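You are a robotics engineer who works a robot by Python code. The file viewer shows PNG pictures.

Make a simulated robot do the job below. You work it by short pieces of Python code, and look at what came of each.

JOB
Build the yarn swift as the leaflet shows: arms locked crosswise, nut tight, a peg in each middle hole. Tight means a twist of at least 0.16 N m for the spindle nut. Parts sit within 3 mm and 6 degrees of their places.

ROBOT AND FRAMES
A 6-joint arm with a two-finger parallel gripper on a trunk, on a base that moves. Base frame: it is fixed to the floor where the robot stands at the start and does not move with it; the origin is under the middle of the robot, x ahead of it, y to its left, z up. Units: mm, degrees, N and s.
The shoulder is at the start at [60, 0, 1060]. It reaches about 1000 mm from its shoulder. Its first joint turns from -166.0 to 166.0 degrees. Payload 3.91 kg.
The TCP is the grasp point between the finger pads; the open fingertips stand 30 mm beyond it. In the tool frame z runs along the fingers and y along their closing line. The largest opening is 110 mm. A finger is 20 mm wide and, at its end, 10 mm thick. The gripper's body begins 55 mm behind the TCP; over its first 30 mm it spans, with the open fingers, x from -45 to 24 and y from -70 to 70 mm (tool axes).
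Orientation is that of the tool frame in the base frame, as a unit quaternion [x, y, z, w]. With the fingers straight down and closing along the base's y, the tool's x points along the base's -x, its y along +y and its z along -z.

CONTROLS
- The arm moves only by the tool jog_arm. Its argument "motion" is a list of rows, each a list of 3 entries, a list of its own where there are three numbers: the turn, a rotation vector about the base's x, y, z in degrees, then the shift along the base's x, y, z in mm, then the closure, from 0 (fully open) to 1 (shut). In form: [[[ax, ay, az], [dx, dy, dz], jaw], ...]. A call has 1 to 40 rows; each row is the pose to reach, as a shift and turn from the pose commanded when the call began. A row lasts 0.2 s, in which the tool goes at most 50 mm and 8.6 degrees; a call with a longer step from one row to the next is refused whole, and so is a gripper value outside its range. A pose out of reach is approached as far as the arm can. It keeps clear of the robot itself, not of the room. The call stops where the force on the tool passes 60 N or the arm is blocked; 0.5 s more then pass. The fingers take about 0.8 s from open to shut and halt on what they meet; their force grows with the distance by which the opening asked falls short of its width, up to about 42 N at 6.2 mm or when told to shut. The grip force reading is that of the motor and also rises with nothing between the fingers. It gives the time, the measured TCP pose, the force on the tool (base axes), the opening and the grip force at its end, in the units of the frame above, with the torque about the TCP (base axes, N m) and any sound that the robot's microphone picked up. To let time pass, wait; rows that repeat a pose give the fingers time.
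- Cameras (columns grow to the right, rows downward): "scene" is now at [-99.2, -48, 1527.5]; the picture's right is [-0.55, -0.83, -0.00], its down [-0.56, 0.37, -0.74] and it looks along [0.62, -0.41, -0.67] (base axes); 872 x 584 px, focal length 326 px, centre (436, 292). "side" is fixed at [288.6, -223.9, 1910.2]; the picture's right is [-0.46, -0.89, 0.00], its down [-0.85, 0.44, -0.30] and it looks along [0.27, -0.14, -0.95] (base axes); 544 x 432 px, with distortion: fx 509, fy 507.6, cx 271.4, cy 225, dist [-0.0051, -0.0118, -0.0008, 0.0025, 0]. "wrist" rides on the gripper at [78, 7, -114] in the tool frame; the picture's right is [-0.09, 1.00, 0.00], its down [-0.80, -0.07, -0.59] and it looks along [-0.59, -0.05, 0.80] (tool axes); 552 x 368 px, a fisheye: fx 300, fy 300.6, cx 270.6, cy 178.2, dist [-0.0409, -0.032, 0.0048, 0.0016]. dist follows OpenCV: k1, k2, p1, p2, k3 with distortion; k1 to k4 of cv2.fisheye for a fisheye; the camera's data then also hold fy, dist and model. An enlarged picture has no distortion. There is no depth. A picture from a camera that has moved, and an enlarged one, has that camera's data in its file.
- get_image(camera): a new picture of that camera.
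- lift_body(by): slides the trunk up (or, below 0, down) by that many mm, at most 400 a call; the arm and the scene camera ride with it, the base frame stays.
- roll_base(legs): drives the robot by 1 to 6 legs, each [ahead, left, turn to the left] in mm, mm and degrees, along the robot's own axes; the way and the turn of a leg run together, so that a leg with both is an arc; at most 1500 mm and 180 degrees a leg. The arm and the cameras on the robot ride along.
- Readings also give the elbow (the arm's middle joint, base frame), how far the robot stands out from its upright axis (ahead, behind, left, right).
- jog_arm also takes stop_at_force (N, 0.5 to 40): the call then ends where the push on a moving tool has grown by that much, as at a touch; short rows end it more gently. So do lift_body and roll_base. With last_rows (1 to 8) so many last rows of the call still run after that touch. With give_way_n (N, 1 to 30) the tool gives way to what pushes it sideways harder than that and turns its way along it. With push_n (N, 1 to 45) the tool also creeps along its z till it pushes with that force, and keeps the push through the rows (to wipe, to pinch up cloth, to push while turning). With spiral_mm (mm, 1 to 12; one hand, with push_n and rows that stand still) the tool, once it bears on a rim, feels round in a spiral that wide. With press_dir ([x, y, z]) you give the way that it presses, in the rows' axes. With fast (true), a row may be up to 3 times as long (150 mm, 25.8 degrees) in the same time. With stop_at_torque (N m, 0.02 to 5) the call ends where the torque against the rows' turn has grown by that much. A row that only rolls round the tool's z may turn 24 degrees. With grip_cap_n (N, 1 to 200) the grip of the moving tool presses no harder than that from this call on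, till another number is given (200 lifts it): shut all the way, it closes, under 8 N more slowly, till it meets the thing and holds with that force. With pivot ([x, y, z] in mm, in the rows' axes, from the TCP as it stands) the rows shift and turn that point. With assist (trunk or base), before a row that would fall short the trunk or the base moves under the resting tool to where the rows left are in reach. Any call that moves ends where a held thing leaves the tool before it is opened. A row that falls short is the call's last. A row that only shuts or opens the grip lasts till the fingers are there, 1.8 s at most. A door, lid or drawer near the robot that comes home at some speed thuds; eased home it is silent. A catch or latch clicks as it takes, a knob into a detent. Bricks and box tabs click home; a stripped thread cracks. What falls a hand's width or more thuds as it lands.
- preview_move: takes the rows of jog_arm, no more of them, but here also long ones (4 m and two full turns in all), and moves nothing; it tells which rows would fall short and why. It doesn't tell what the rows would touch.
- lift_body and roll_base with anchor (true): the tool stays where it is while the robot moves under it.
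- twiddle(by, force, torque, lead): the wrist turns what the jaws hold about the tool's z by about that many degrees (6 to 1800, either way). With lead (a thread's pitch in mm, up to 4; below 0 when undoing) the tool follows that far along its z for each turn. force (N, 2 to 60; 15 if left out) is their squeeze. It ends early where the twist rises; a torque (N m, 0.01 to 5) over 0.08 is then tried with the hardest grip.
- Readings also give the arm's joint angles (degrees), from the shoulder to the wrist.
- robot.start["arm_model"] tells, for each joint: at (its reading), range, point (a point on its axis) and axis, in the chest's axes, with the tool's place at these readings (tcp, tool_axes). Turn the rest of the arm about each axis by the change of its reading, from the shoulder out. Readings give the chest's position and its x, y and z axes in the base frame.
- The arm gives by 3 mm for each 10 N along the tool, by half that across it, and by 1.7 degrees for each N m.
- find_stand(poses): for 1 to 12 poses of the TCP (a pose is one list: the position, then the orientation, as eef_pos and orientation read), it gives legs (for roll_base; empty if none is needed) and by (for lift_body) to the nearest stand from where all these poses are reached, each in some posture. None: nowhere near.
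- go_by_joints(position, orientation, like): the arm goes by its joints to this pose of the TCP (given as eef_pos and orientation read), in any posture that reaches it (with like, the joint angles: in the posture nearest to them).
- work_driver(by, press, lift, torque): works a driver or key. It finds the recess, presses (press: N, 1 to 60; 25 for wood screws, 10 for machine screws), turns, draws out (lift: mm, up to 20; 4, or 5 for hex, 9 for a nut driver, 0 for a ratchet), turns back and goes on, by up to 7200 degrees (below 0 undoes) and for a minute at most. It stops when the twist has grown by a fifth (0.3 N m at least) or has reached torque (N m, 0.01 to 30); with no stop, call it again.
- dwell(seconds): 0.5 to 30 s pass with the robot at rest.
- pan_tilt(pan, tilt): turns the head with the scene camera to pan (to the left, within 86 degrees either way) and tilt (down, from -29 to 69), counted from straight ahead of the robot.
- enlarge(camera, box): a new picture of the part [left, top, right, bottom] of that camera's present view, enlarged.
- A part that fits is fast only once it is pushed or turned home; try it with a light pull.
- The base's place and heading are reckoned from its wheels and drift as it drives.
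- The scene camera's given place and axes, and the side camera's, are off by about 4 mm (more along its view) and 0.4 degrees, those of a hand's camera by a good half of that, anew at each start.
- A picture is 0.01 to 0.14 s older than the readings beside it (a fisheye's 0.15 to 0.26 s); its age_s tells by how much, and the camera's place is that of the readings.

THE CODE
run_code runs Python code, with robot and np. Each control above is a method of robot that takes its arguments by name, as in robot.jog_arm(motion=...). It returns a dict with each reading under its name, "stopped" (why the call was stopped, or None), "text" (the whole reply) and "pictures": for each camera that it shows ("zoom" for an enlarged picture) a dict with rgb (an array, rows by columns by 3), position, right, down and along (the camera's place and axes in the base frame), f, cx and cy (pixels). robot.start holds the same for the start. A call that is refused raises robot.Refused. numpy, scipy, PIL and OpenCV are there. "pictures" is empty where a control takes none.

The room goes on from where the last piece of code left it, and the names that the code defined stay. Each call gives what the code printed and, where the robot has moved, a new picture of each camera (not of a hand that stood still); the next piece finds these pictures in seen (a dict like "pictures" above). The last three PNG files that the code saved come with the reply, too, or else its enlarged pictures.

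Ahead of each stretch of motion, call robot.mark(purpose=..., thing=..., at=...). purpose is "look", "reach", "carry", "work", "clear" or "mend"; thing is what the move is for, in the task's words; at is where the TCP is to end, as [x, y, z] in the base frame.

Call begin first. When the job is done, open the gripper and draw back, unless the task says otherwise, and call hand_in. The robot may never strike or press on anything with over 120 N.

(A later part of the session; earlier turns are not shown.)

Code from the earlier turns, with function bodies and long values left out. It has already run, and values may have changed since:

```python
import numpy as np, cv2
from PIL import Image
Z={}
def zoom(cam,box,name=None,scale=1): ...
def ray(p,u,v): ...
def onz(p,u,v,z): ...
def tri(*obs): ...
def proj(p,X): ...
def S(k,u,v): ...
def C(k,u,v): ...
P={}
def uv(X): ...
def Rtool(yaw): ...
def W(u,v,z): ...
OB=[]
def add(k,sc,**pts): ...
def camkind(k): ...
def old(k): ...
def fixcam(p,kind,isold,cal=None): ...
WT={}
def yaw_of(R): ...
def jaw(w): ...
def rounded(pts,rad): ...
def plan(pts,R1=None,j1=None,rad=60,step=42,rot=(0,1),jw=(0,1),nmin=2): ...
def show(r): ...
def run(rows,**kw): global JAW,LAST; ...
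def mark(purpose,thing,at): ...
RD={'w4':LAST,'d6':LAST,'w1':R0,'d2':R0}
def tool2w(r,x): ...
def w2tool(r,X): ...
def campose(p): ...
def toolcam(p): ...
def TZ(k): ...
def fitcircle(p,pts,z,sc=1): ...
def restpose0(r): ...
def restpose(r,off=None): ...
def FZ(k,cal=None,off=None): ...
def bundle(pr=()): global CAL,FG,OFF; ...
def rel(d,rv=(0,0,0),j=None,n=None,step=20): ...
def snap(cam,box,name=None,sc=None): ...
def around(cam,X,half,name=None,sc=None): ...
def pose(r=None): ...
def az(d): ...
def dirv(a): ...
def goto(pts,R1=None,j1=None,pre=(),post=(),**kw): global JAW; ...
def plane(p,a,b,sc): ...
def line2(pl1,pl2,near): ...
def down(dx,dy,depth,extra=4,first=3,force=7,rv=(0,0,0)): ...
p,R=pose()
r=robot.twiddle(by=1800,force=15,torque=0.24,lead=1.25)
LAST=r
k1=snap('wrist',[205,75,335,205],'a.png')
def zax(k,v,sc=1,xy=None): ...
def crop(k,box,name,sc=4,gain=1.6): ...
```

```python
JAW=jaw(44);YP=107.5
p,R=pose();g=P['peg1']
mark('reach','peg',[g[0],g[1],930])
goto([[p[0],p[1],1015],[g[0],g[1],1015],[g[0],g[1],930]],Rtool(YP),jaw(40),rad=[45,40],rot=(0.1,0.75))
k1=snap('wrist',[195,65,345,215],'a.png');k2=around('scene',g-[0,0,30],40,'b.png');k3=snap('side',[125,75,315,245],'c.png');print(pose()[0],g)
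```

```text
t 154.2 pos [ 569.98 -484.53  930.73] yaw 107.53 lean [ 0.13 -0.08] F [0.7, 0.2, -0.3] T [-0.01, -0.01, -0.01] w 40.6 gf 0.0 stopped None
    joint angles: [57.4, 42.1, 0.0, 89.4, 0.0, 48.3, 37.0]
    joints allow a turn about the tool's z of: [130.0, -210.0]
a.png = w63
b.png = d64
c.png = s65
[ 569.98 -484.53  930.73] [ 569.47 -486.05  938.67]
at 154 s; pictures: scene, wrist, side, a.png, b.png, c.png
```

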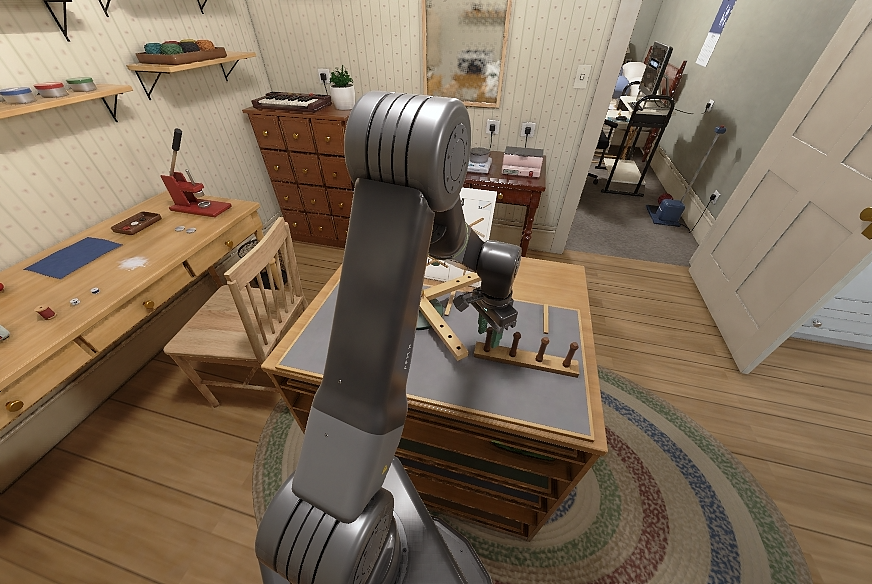

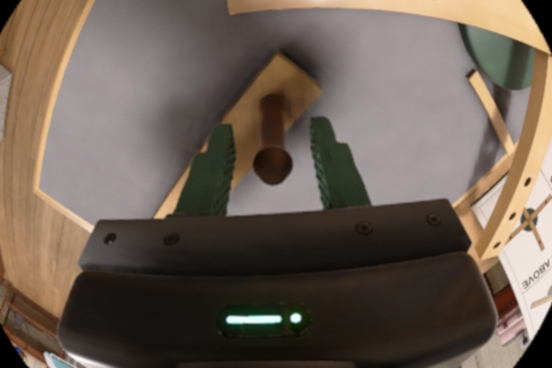

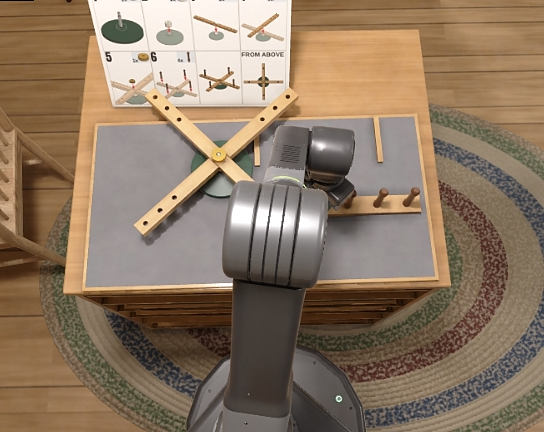

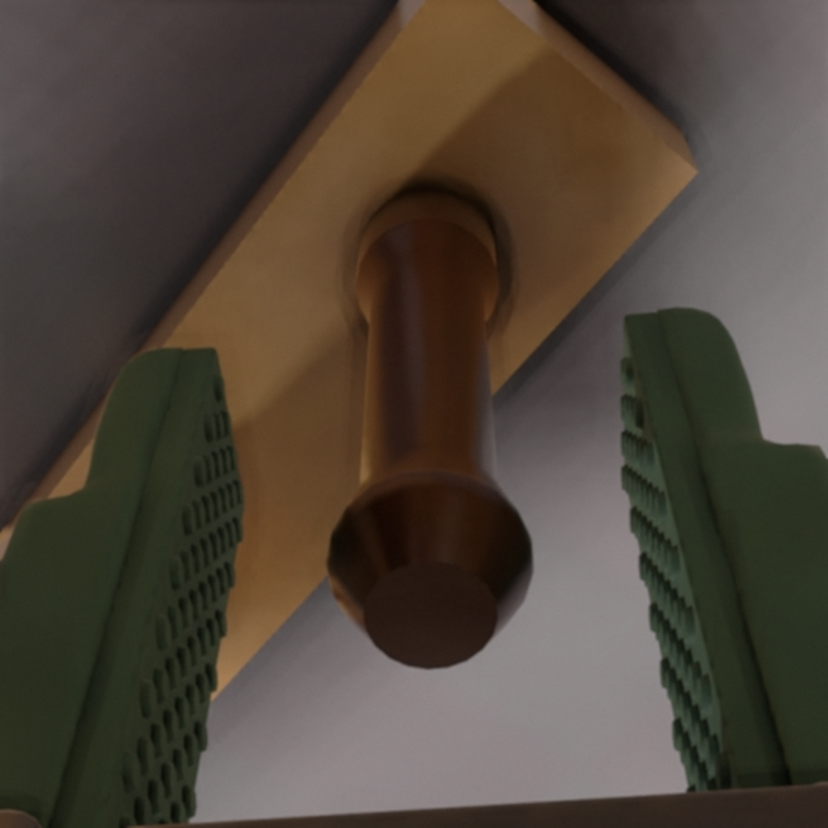

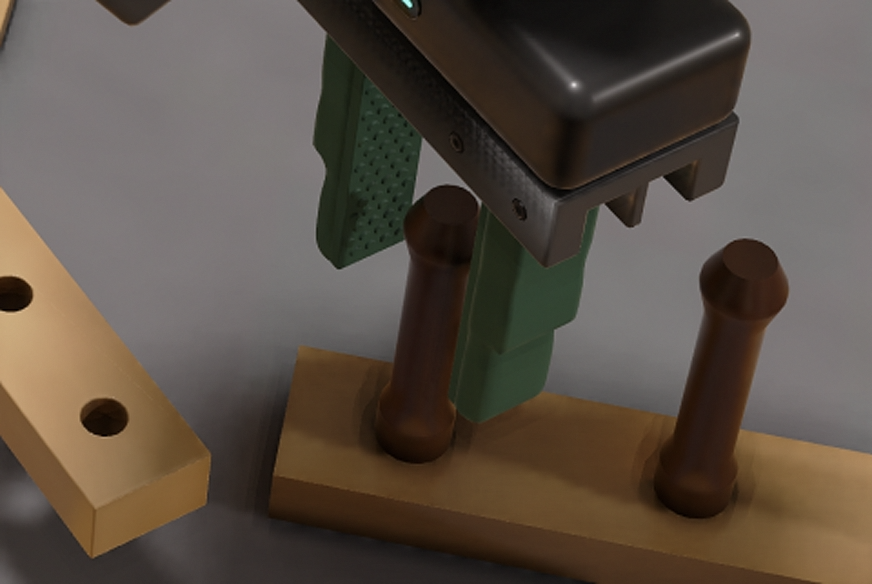

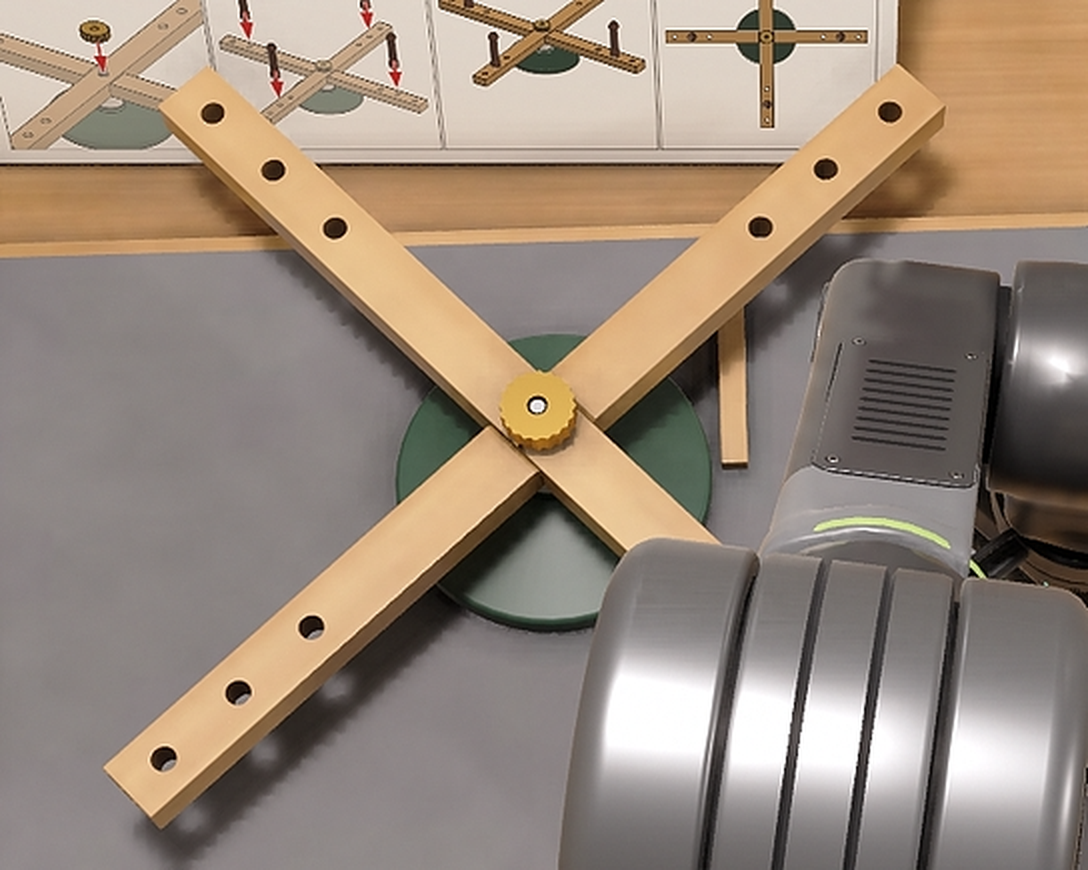

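```python
add(k1,1.5,peg1=(430.5,616));add(k2,1,peg1=(447,204),peg2=(750,259),Fpp=(338,268),Fpm=(456,400));WT[k1]=0.12
bundle(['peg1','peg2']);p,R=restpose(LAST);print(p,R.inv().apply(P['peg1']-p))
zt=p[2]-P['peg1'][2]
print('top',fitcircle(TZ(k1),[(364,612),(497,612),(430,563),(430,668)],zt,1.5))
for dz in (7,8,9):print('ring',dz,fitcircle(TZ(k1),[(328,560),(533,555),(430,480),(365,498),(497,497)],zt+dz,1.5))
print('rack top',tri((FZ(k1),696/1.5,172/1.5),(FZ(k2),300,347)))
print('foot',fitcircle(TZ(k1),[(357,268),(500,268),(428,193),(380,210),(478,210)],p[2]-857,1.5))
H={}
for n,a in dict(FL=(273,170),FR=(825.5,169),NL=(238,692)).items():
    H[n]=onz(FZ(k3),a[0]/2,a[1]/2,910.3);d=H[n]-P['sp_top'];print(n,H[n],np.linalg.norm(d[:2]),az(d))
H['NR']=onz(FZ(k2),10,293,910.3);d=H['NR']-P['sp_top'];print(H['NR'],np.linalg.norm(d[:2]),az(d))
print(robot.preview_move(motion=plan([[p[0],p[1],1050],[H['FL'][0],H['FL'][1],1050],[H['FL'][0],H['FL'][1],980]],Rtool(YP),1.0))['text'])
```

```text
{'side': array([-1.56,  3.37,  2.59, -0.19,  0.07, -0.06]), 'scene': array([-2.66,  0.27,  4.13,  0.27,  0.12, -0.02]), 'wrist': array([-1.31,  0.01, -1.6 , -0.12,  0.  , -0.12]), 'odo': array([ 0.57, -0.24, -0.24])} [ 9.57  1.01 29.98]
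{0.0: array([ 0.06, -0.56,  0.01, -0.03,  0.  ,  0.01]), 2.0: array([-0.18,  1.06,  0.25,  0.07,  0.03,  0.05]), 5.6: array([-0.04,  0.39, -0.56, -0.02,  0.01, -0.03]), 7.9: array([ 0.12, -0.87, -0.03, -0.  , -0.  , -0.  ]), 10.9: array([-0.54, -0.29,  0.07,  0.02, -0.02, -0.03]), 11.9: array([ 0.11, -0.12, -0.63,  0.  , -0.02,  0.  ]), 20.8: array([ 0.22, -0.49, -0.04, -0.  , -0.  ,  0.  ]), 26.7: array([ 0.08,  0.39,  0.01,  0.01, -0.  ,  0.  ]), 38.2: array([ 0.31, -0.02,  0.01,  0.01, -0.  ,  0.  ]), 45.2: array([-0.29,  0.47, -0.24,  0.  ,  0.01,  0.  ]), 46.2: array([-0.08,  0.32,  0.29, -0.  , -0.  ,  0.  ]), 51.2: array([ 0.64,  0.06,  0.36, -0.01, -0.  ,  0.01]), 52.7: array([ 0.08,  0.5 ,  0.04, -0.01, -0.  ,  0.01]), 154.2: array([-0.61, -1.5 ,  0.49,  0.01,  0.  ,  0.01])}
c1 0.45; c2 0.16; c3 0.09; c4 0.1; c5 0.32; d1 0.2; d2 0.59; d22 0.24; d28 0.13; d32 0.29; d4 0.13; d42 0.31; d47 0.25; d5 0.1; d50 0.25; d52 0.35; d55 0.4; d6 0.32; d64 0.81; d8 0.29; d9 0.22; s1 0.17; s2 0.32; s3 0.08; s4 0.24; s5 0.05; s6 0.1; w0 0.63; w1 0.19; w10 0.15; w2 0.11; w21 0.05; w27 0.02; w3 0.68; w33 0.08; w4 0.48; w43 0.08; w46 0.14; w49 0.06; w5 0.36; w51 0.04; w54 0.04; w63 0.1; w7 0.2; w8 0.12; w9 0.07; 
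worst [('peg4', 'c1', [0.8, 0.0]), ('Fmm', 'd2', [-0.2, -0.9]), ('Fpp', 'd64', [1.3, 0.1])]
peg1 [ 569.58 -485.69  938.58] [190.64 723.86 938.58]
peg2 [ 541.48 -544.51  938.11] [255.83 724.05 938.11]
[ 569.37 -486.03  931.22] [ 0.24  0.32 -7.36]
top (array([0.28, 0.32]), np.float64(11.53084091060911), np.float64(0.0704725064281061))
ring 7 (array([0.72, 0.44]), np.float64(18.760010578281616), np.float64(0.07979294770152308))
ring 8 (array([0.04, 0.39]), np.float64(18.92352255272748), np.float64(0.0804884218523026))
ring 9 (array([-0.64,  0.34]), np.float64(19.08703452717333), np.float64(0.08118389600308361))
rack top (array([ 600.73, -468.28,  857.49]), [0.07, 0.07])
foot (array([-1.74,  0.45]), np.float64(18.91402282697446), np.float64(0.052749280013905886))
FL [ 911.73 -290.11  910.3 ] 168.78036220541168 17.415030391094355
FR [ 800.9  -502.52  910.3 ] 169.50201323792507 287.22957121125313
NL [ 699.53 -179.2   910.3 ] 169.33127079671883 107.58502427500467
[ 588.06 -391.71  910.3 ] 170.46379340436724 197.43763320094848
every row is in reach
at 154 s; pictures: scene, wrist, side
```

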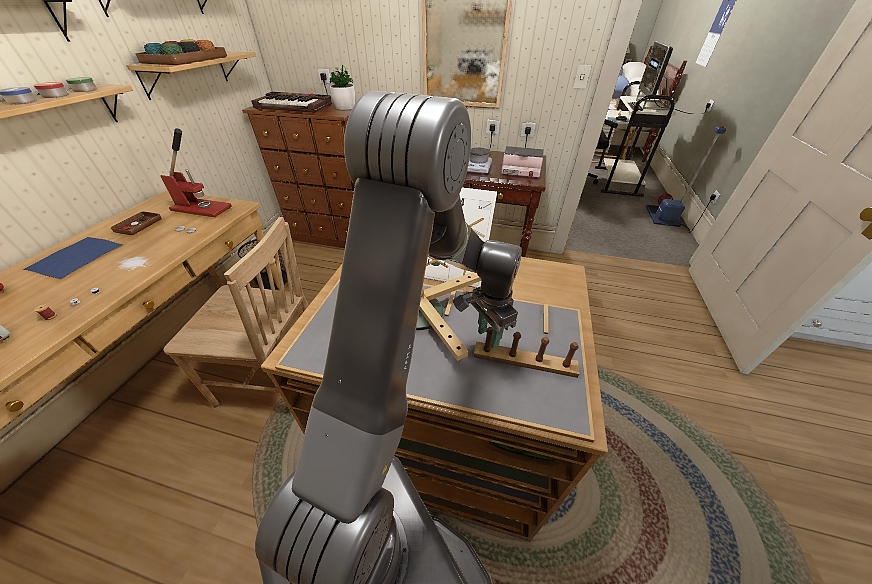

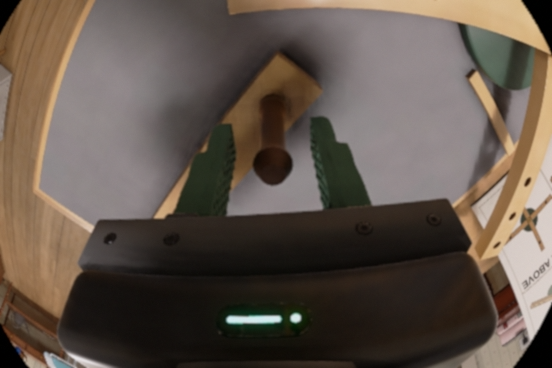

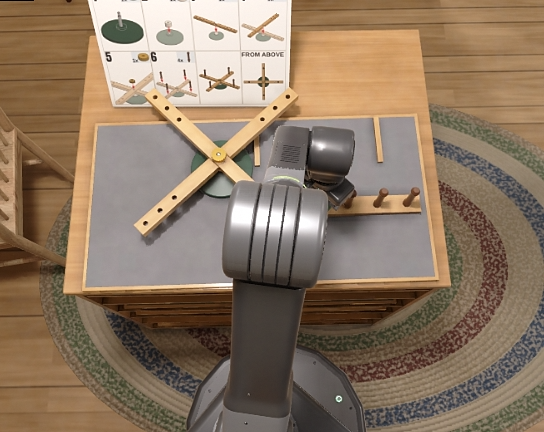

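```python
OB[:]=[o for o in OB if not (o[0]=='Fpp' and o[1]=='d64')]
r=run([[[0,0,0],[0,0,0],1.0]])
assert 13<r['gripper_width']<22
p,R=pose();h=H['FL']
mark('carry','peg',[h[0],h[1],984])
goto([[p[0],p[1],1055],[h[0],h[1],1055],[h[0],h[1],1010]],Rtool(YP),1.0,rad=[55,40],step=38)
k1=snap('wrist',[205,40,335,170],'a.png');k2=around('scene',h+[0,0,25],30,'b.png');print(pose()[0])
```

```text
t 155.2 pos [ 569.6  -484.55  930.4 ] yaw 107.53 lean [ 0.11 -0.07] F [0.1, -0.8, 0.2] T [0.04, -0.02, -0.01] w 17.7 gf 42.2 stopped None
    mean force: [0.07, -0.02, -0.05]
    joint angles: [57.5, 42.1, 0.0, 89.4, 0.0, 48.3, 37.0]
    joints allow a turn about the tool's z of: [130.0, -210.0]
t 159.0 pos [ 911.04 -293.34 1009.54] yaw 107.55 lean [-0.01 -0.08] F [-0.2, -1.0, 0.3] T [0.0, -0.04, -0.01] w 17.7 gf 41.9 stopped None
    joint angles: [28.4, 62.5, 0.0, 33.2, -0.1, 84.0, 66.1]
    joints allow a turn about the tool's z of: [100.0, -230.0]
a.png = w66
b.png = d67
[ 911.04 -293.34 1009.54]
at 159 s; pictures: scene, wrist, side, a.png, b.png
```

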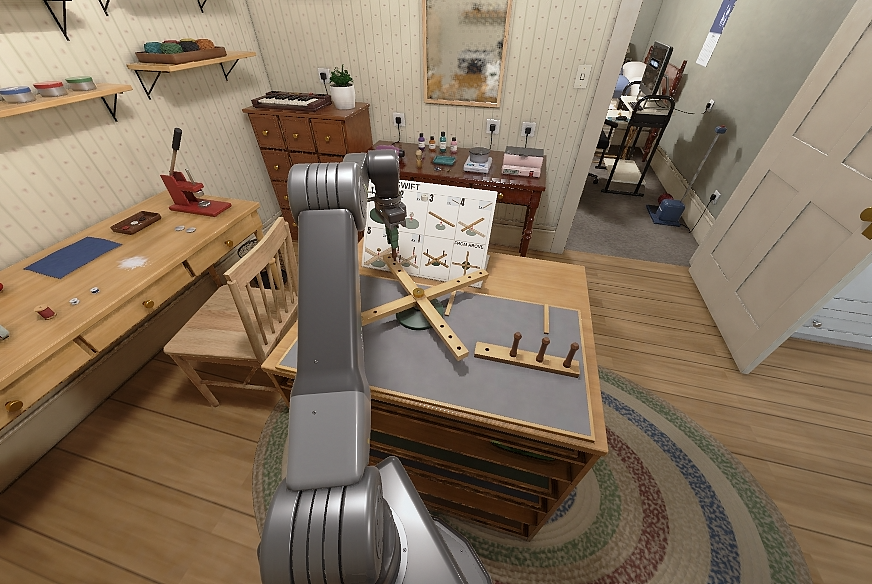

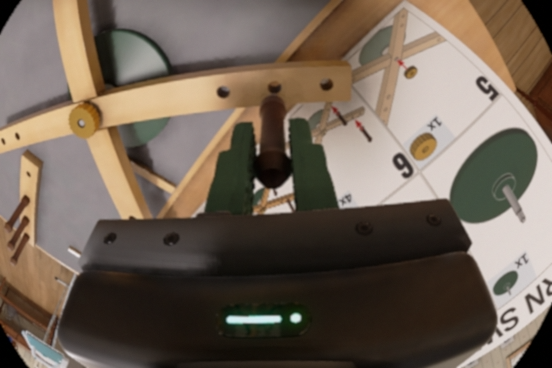

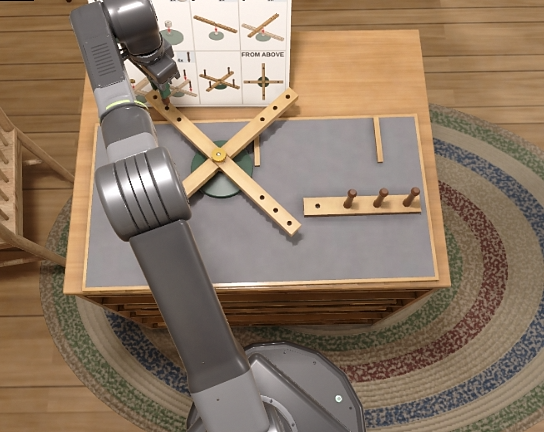

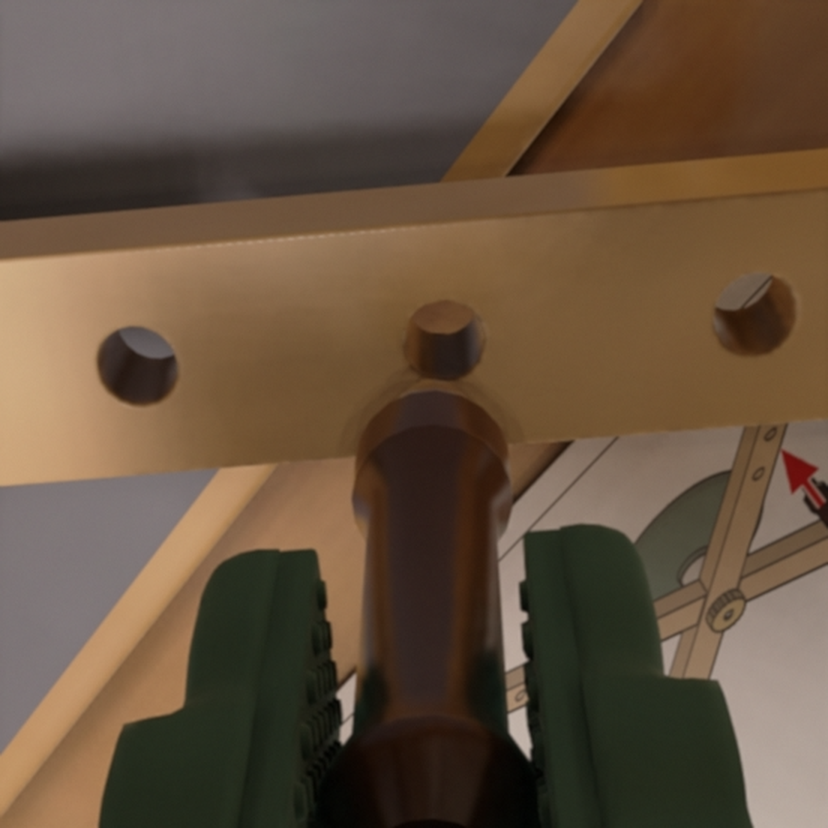

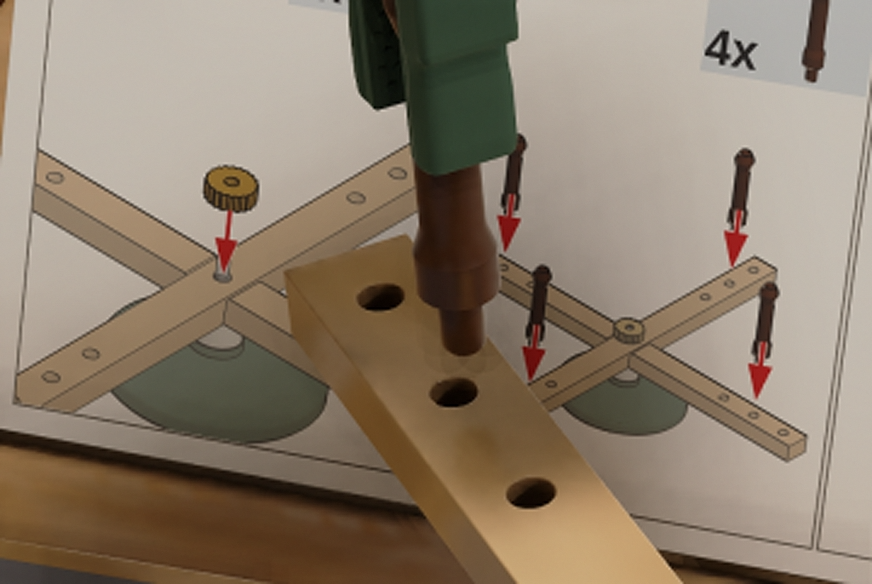

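```python
k3=snap('wrist',[245,72,301,128],'a.png')
k4=around('scene',h+[0,0,15],14,'b.png')
k5=snap('wrist',[235,130,311,206],'c.png')
```

```text
a.png = w68
b.png = d69
c.png = w70
at 159 s; pictures: a.png, b.png, c.png
```

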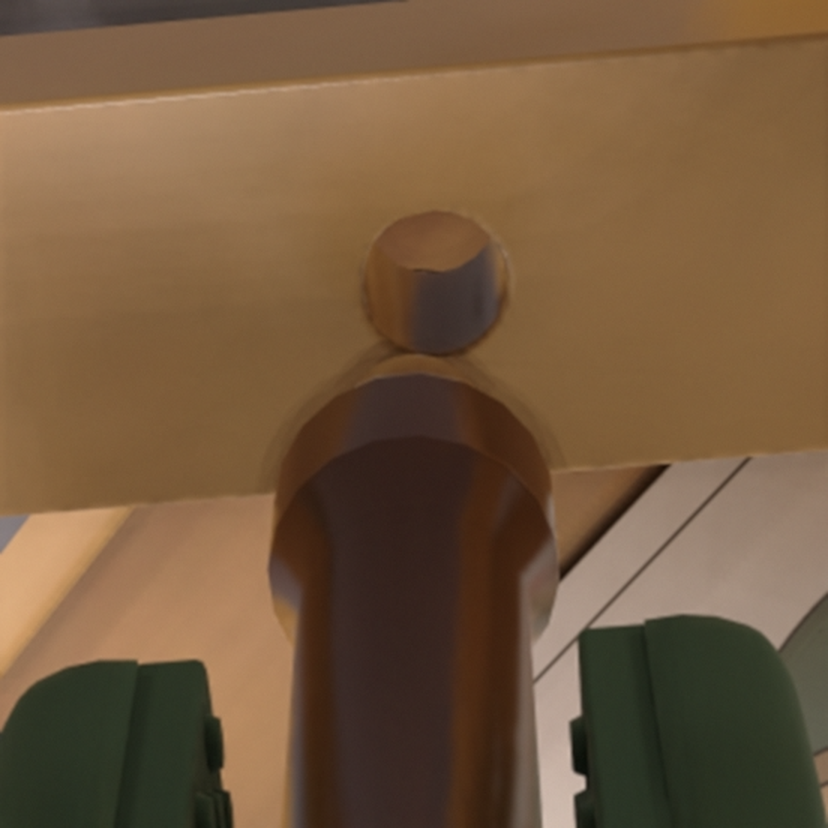

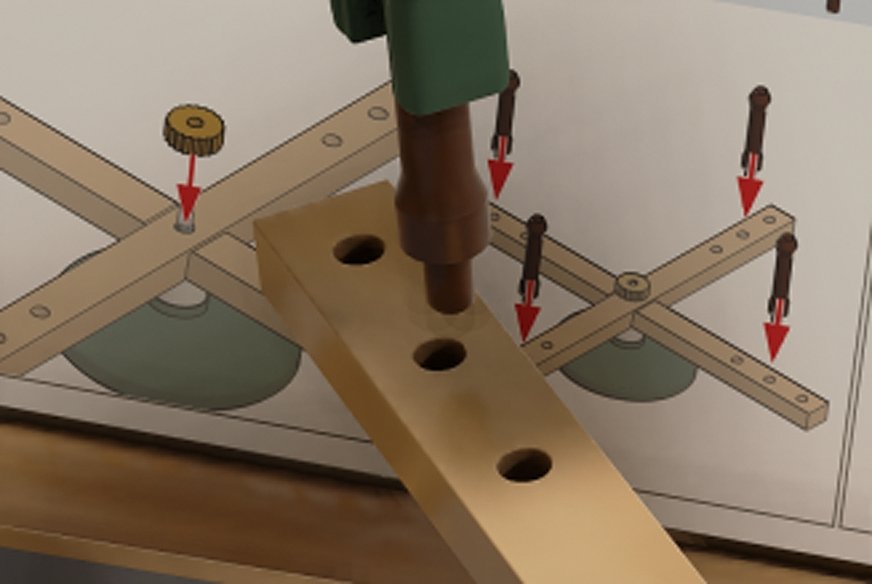

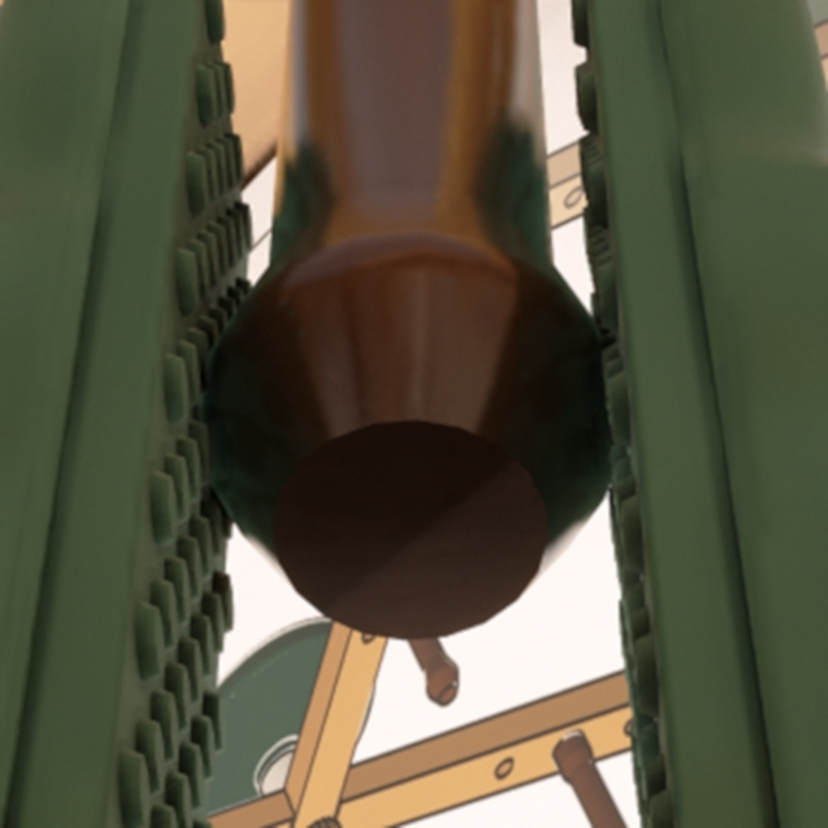

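```python
def rays2(k,pts,sc): return [ray(FZ(k),u/sc,v/sc) for u,v in pts]
def lat_solve(kw,ptw,ks,pts_,z):
    # xy of an upright axis near height z, seen at wrist pixel ptw and scene pixel pts_ (only sideways parts count)
    A=[];b=[]
    for k,pt,sc in ((kw,ptw,1.5),(ks,pts_,1)):
        o,d=ray(FZ(k),pt[0]/sc,pt[1]/sc);n=np.array([-d[1],d[0]]);n/=np.linalg.norm(n);A.append(n);b.append(n@o[:2])
    return np.linalg.solve(np.array(A),b)
p,R=restpose(LAST)
hole,e=tri((FZ(k3),436/1.5,282/1.5),(FZ(k4),440,354.5));print('hole',hole,e)
print('hole lat',lat_solve(k3,(436,282),k4,(440,354.5),0), 'hole dia',fitcircle(FZ(k3),[(364,283),(509,283),(436,210),(436,354)],hole[2],1.5))
arc=[(300,437),(360,385),(418,374),(478,390),(530,440),(551,495),(274,510)]
for zt in (72,73,74,75): print(zt,fitcircle(TZ(k3),arc,zt,1.5))
print('top',fitcircle(TZ(k5),[(273,533),(549,528),(411,421),(411,639)],-7.4,1.5))
c,D,_=fitcircle(TZ(k3),arc,73.6,1.5);F=p+R.apply([c[0],c[1],73.6]);print('foot (wrist)',F, 'in scene',proj(FZ(k4),F),proj(FZ(k4),F-[0,0,14]))
pw=proj(FZ(k3),F)*1.5
print('foot lat',lat_solve(k3,pw,k4,(445,240),0),'tenon lat',lat_solve(k3,pw,k4,(449.5,295),0))
print('hole by wrist',onz(FZ(k3),436/1.5,282/1.5,910.3),proj(FZ(k4),onz(FZ(k3),436/1.5,282/1.5,910.3)))
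crop(k4,(380,190,520,390),'a.png',5,1.8)
```

```text
hole [ 912.74 -289.87  909.15] [0.6, 0.6]
hole lat [ 912.91 -290.43] hole dia (array([ 912.65, -289.32]), np.float64(10.249854913862638), np.float64(0.011394124400936236))
72 (array([-1.06,  0.61]), np.float64(17.629611916496113), np.float64(0.1023761131365928))
73 (array([-1.49,  0.58]), np.float64(17.72384289714876), np.float64(0.10292331755504548))
74 (array([-1.92,  0.55]), np.float64(17.818073877801417), np.float64(0.10347052197349334))
75 (array([-2.35,  0.52]), np.float64(17.91230485845406), np.float64(0.10401772639194308))
top (array([-1.67, -0.05]), np.float64(11.946547353772914), np.float64(0.039696945154945346))
foot (wrist) [ 912.08 -294.94  935.94] in scene [451.85 243.16] [457.8  302.07]
foot lat [ 911.76 -293.6 ] tenon lat [ 911.71 -293.38]
hole by wrist [ 912.5  -288.86  910.3 ] [431.41 352.79]
at 159 s; pictures: a.png
```

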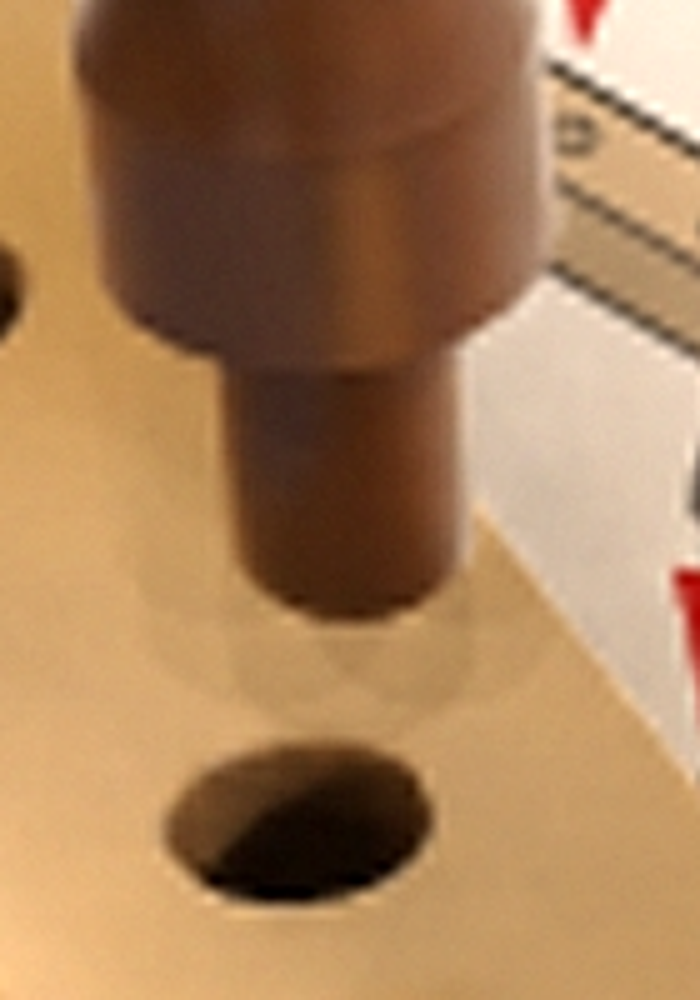

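```python
print(Z[k3]['age_s'],Z[k4]['age_s'])
LAST=robot.dwell(seconds=0.5);show(LAST)
k3=snap('wrist',[245,72,301,128],'a.png')
k4=around('scene',h+[0,0,15],14)
crop(k4,(380,190,520,390),'b.png',5,1.8)
```

```text
0.191 0.016
t 159.5 pos [ 909.83 -292.39 1009.93] yaw 107.56 lean [ 0.01 -0.1 ] F [-0.2, -0.1, -0.1] T [0.02, 0.01, -0.02] w 17.7 gf 42.3 stopped None
    mean force: [-0.26, 0.0, -0.09]
    joint angles: [28.4, 62.4, 0.0, 33.5, -0.1, 83.9, 66.1]
a.png = w71
None = d72
at 159 s; pictures: scene, wrist, side, a.png, b.png
```

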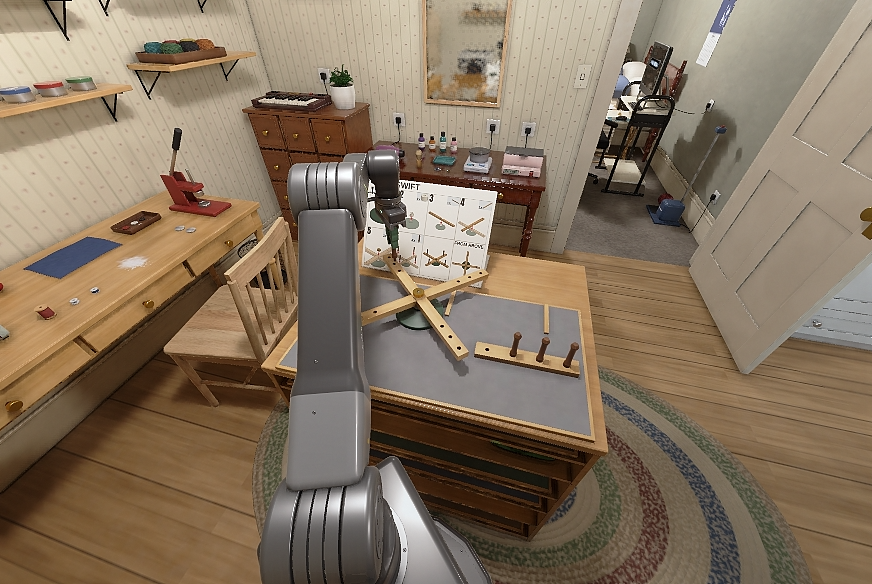

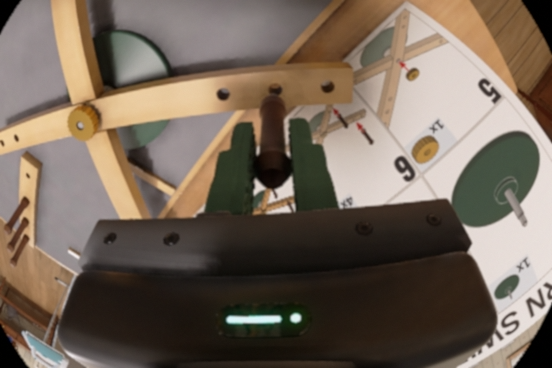

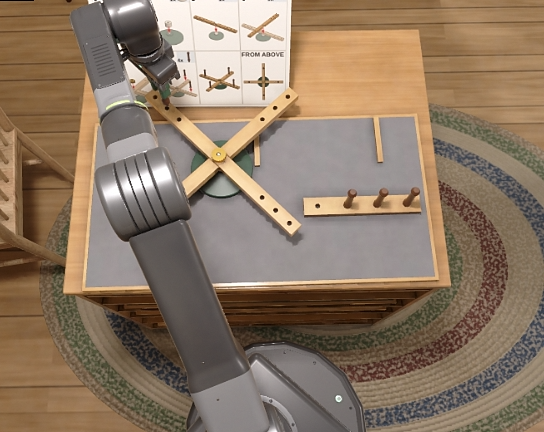

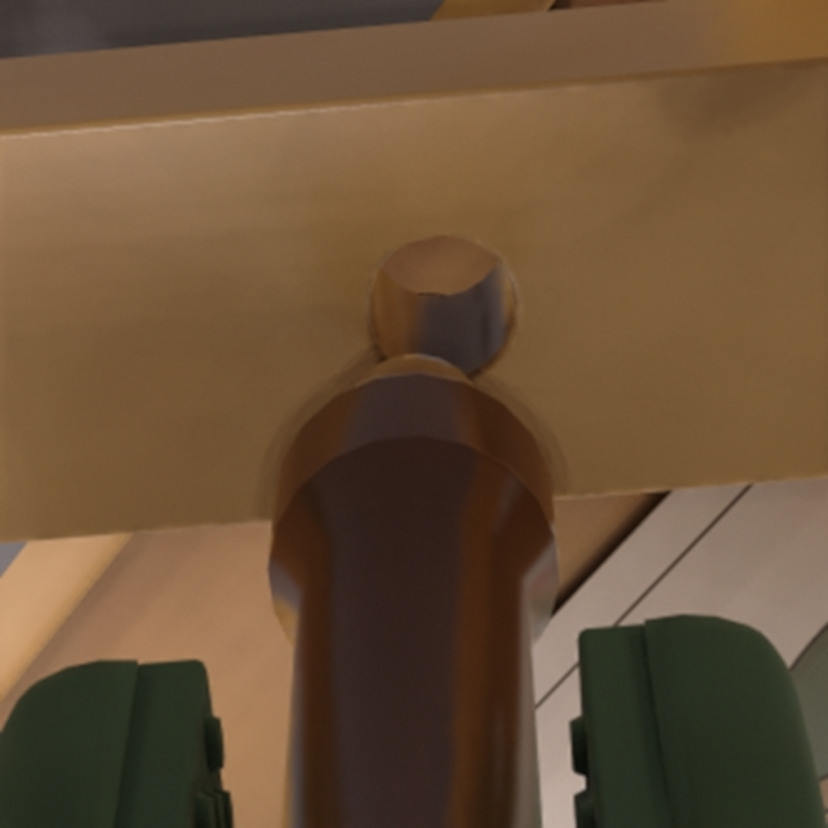

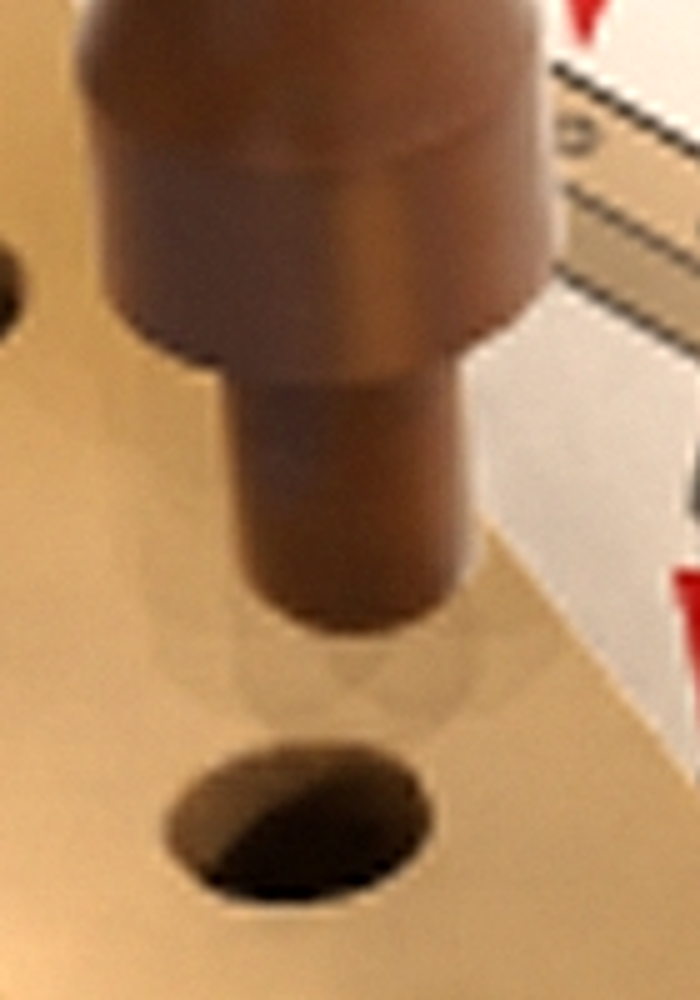

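```python
def pegoff(kw,hw,arc,ks,hs,fs,ts=None):
    p,R=restpose(RD[kw])
    c,D,sd=fitcircle(TZ(kw),arc,71.5,1.5);fw=proj(TZ(kw),[c[0],c[1],71.5])
    ho,e1=tri((FZ(kw),hw[0]/1.5,hw[1]/1.5),(FZ(ks),*hs));fo,e2=tri((FZ(kw),*fw),(FZ(ks),*fs))
    print('foot in tool',c,round(D,2),round(sd,2),'hole',ho,e1,'foot',fo,e2,'tri diff',ho-fo)
    hl=lat_solve(kw,hw,ks,hs,0);fl=lat_solve(kw,fw*1.5,ks,fs,0);print('lateral diff',hl-fl)
    if ts: print('lateral diff tenon',hl-lat_solve(kw,fw*1.5,ks,ts,0))
    dz=fo[2]-ho[2];ht=onz(TZ(kw),hw[0]/1.5,hw[1]/1.5,71.5+dz);print('wrist only',R.apply(ht-[c[0],c[1],71.5]))
    return ho-fo
d=pegoff(k3,(444,309),arc,k4,(440,354.5),(446.2,242.6),(450.8,304.6))
```

```text
foot in tool [-0.85  0.62] 17.58 0.1 hole [ 912.46 -290.28  909.51] [0.15, 0.15] foot [ 910.83 -293.73  937.04] [0.0, 0.0] tri diff [  1.63   3.45 -27.53]
lateral diff [1.67 3.32]
lateral diff tenon [1.75 2.98]
wrist only [  1.6    3.5  -27.54]
at 159 s; pictures: none, as the robot has not moved
```

```python
def still(rows,n=1): return rows+[rows[-1]]*n
run(still(rel([1.65,3.3,-10.5],n=3)))
k3=snap('wrist',[205,45,335,175],'a.png');k5=snap('wrist',[245,72,301,128],'c.png')
k4=around('scene',h+[0,0,15],14)
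crop(k4,(380,230,520,390),'b.png',5,1.8)
```

```text
t 160.5 pos [ 912.25 -287.59  998.52] yaw 107.54 lean [ 0.11 -0.04] F [0.3, 0.5, -0.4] T [-0.04, 0.03, 0.03] w 17.7 gf 42.1 stopped None
    joint angles: [28.0, 63.0, 0.0, 34.1, -0.1, 82.6, 66.5]
    joints allow a turn about the tool's z of: [100.0, -230.0]
a.png = w73
c.png = w74
None = d75
at 160 s; pictures: scene, wrist, side, a.png, c.png, b.png
```

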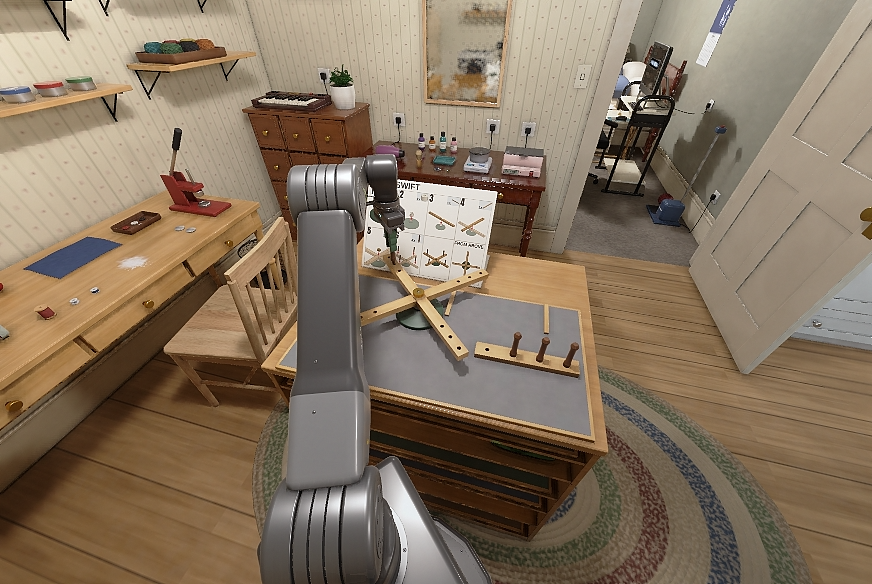

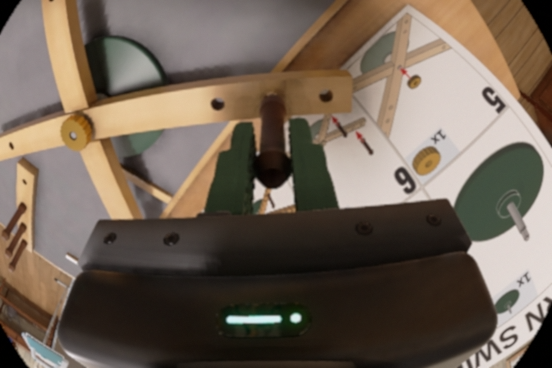

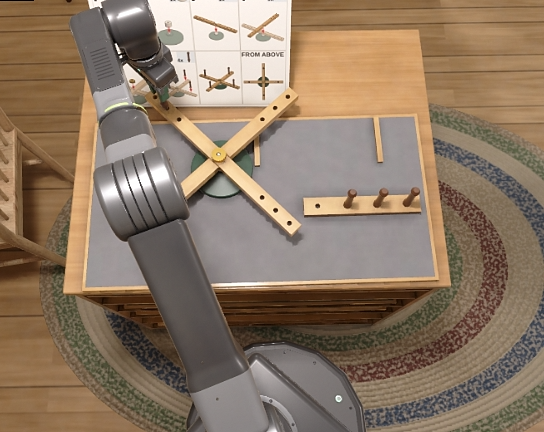

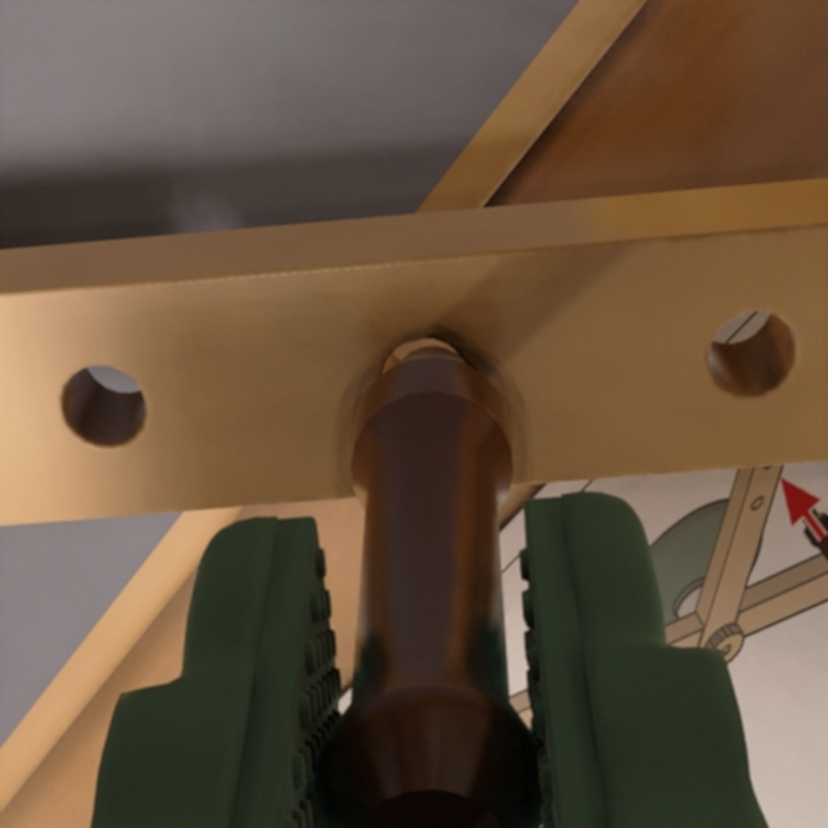

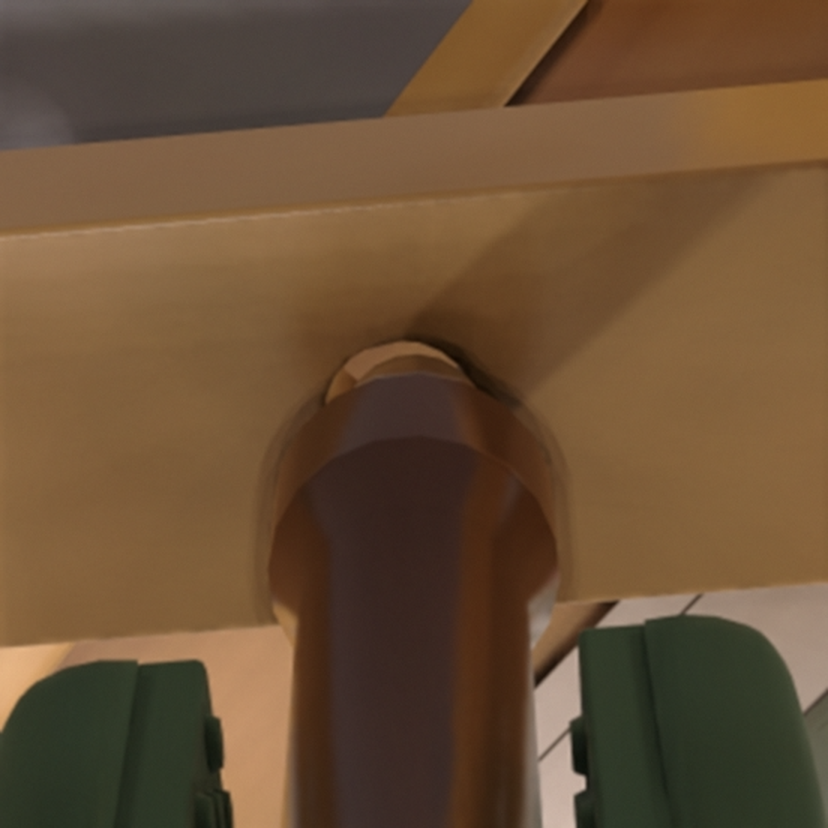

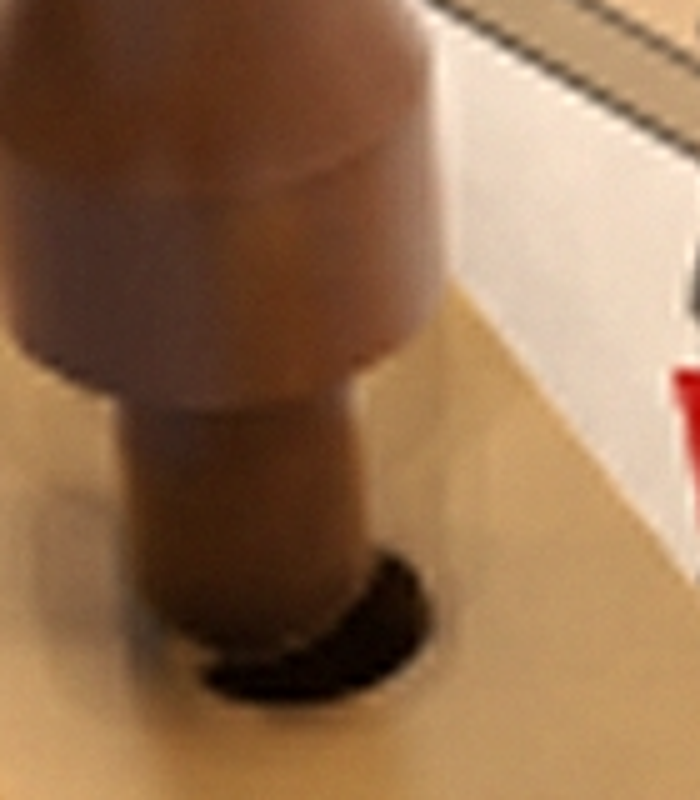

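```python
def midhole(k,a,b,kto,zt):
    m=(onz(TZ(k),a[0]/1.5,a[1]/1.5,zt)+onz(TZ(k),b[0]/1.5,b[1]/1.5,zt))/2
    print('spacing',np.linalg.norm(onz(TZ(k),a[0]/1.5,a[1]/1.5,zt)-onz(TZ(k),b[0]/1.5,b[1]/1.5,zt)),m)
    return proj(TZ(kto),m)*1.5
hw=midhole(k3,(103.5,405.5),(751.5,353),k5,88);print(hw)
d=pegoff(k5,hw,arc,k4,(440,354.5),(424.4,288.4),(430,350))
```

```text
spacing 79.38592003493197 [-1.01 -0.19 88.  ]
[399.99 414.35]
foot in tool [-0.85  0.62] 17.58 0.1 hole [ 912.85 -289.9   908.97] [0.6, 0.6] foot [ 913.39 -288.91  925.17] [0.13, 0.13] tri diff [ -0.54  -0.99 -16.2 ]
lateral diff [-0.4  -1.64]
lateral diff tenon [-0.36 -1.83]
wrist only [ -0.72  -0.29 -16.2 ]
at 160 s; pictures: none, as the robot has not moved
```

```python
rows=[[[0,0,0],[-0.45,-1.45,-float(z)],1.0] for z in (0,0.5,2,4,5.5,5.5)]
run(rows,stop_at_force=2.5)
k3=snap('wrist',[205,45,335,175],'a.png')
k4=around('scene',h+[0,0,15],14,'c.png')
crop(k4,(380,230,520,390),'b.png',5,1.8)
```

```text
t 162.2 pos [ 911.14 -287.43  993.47] yaw 107.50 lean [-0.   -0.06] F [0.4, -0.2, 0.3] T [0.02, -0.03, 0.0] w 17.7 gf 42.3 stopped None
    joint angles: [28.0, 63.2, 0.0, 34.4, -0.1, 82.2, 66.4]
    joints allow a turn about the tool's z of: [100.0, -230.0]
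a.png = w76
c.png = d77
at 162 s; pictures: scene, wrist, side, a.png, c.png, b.png
```

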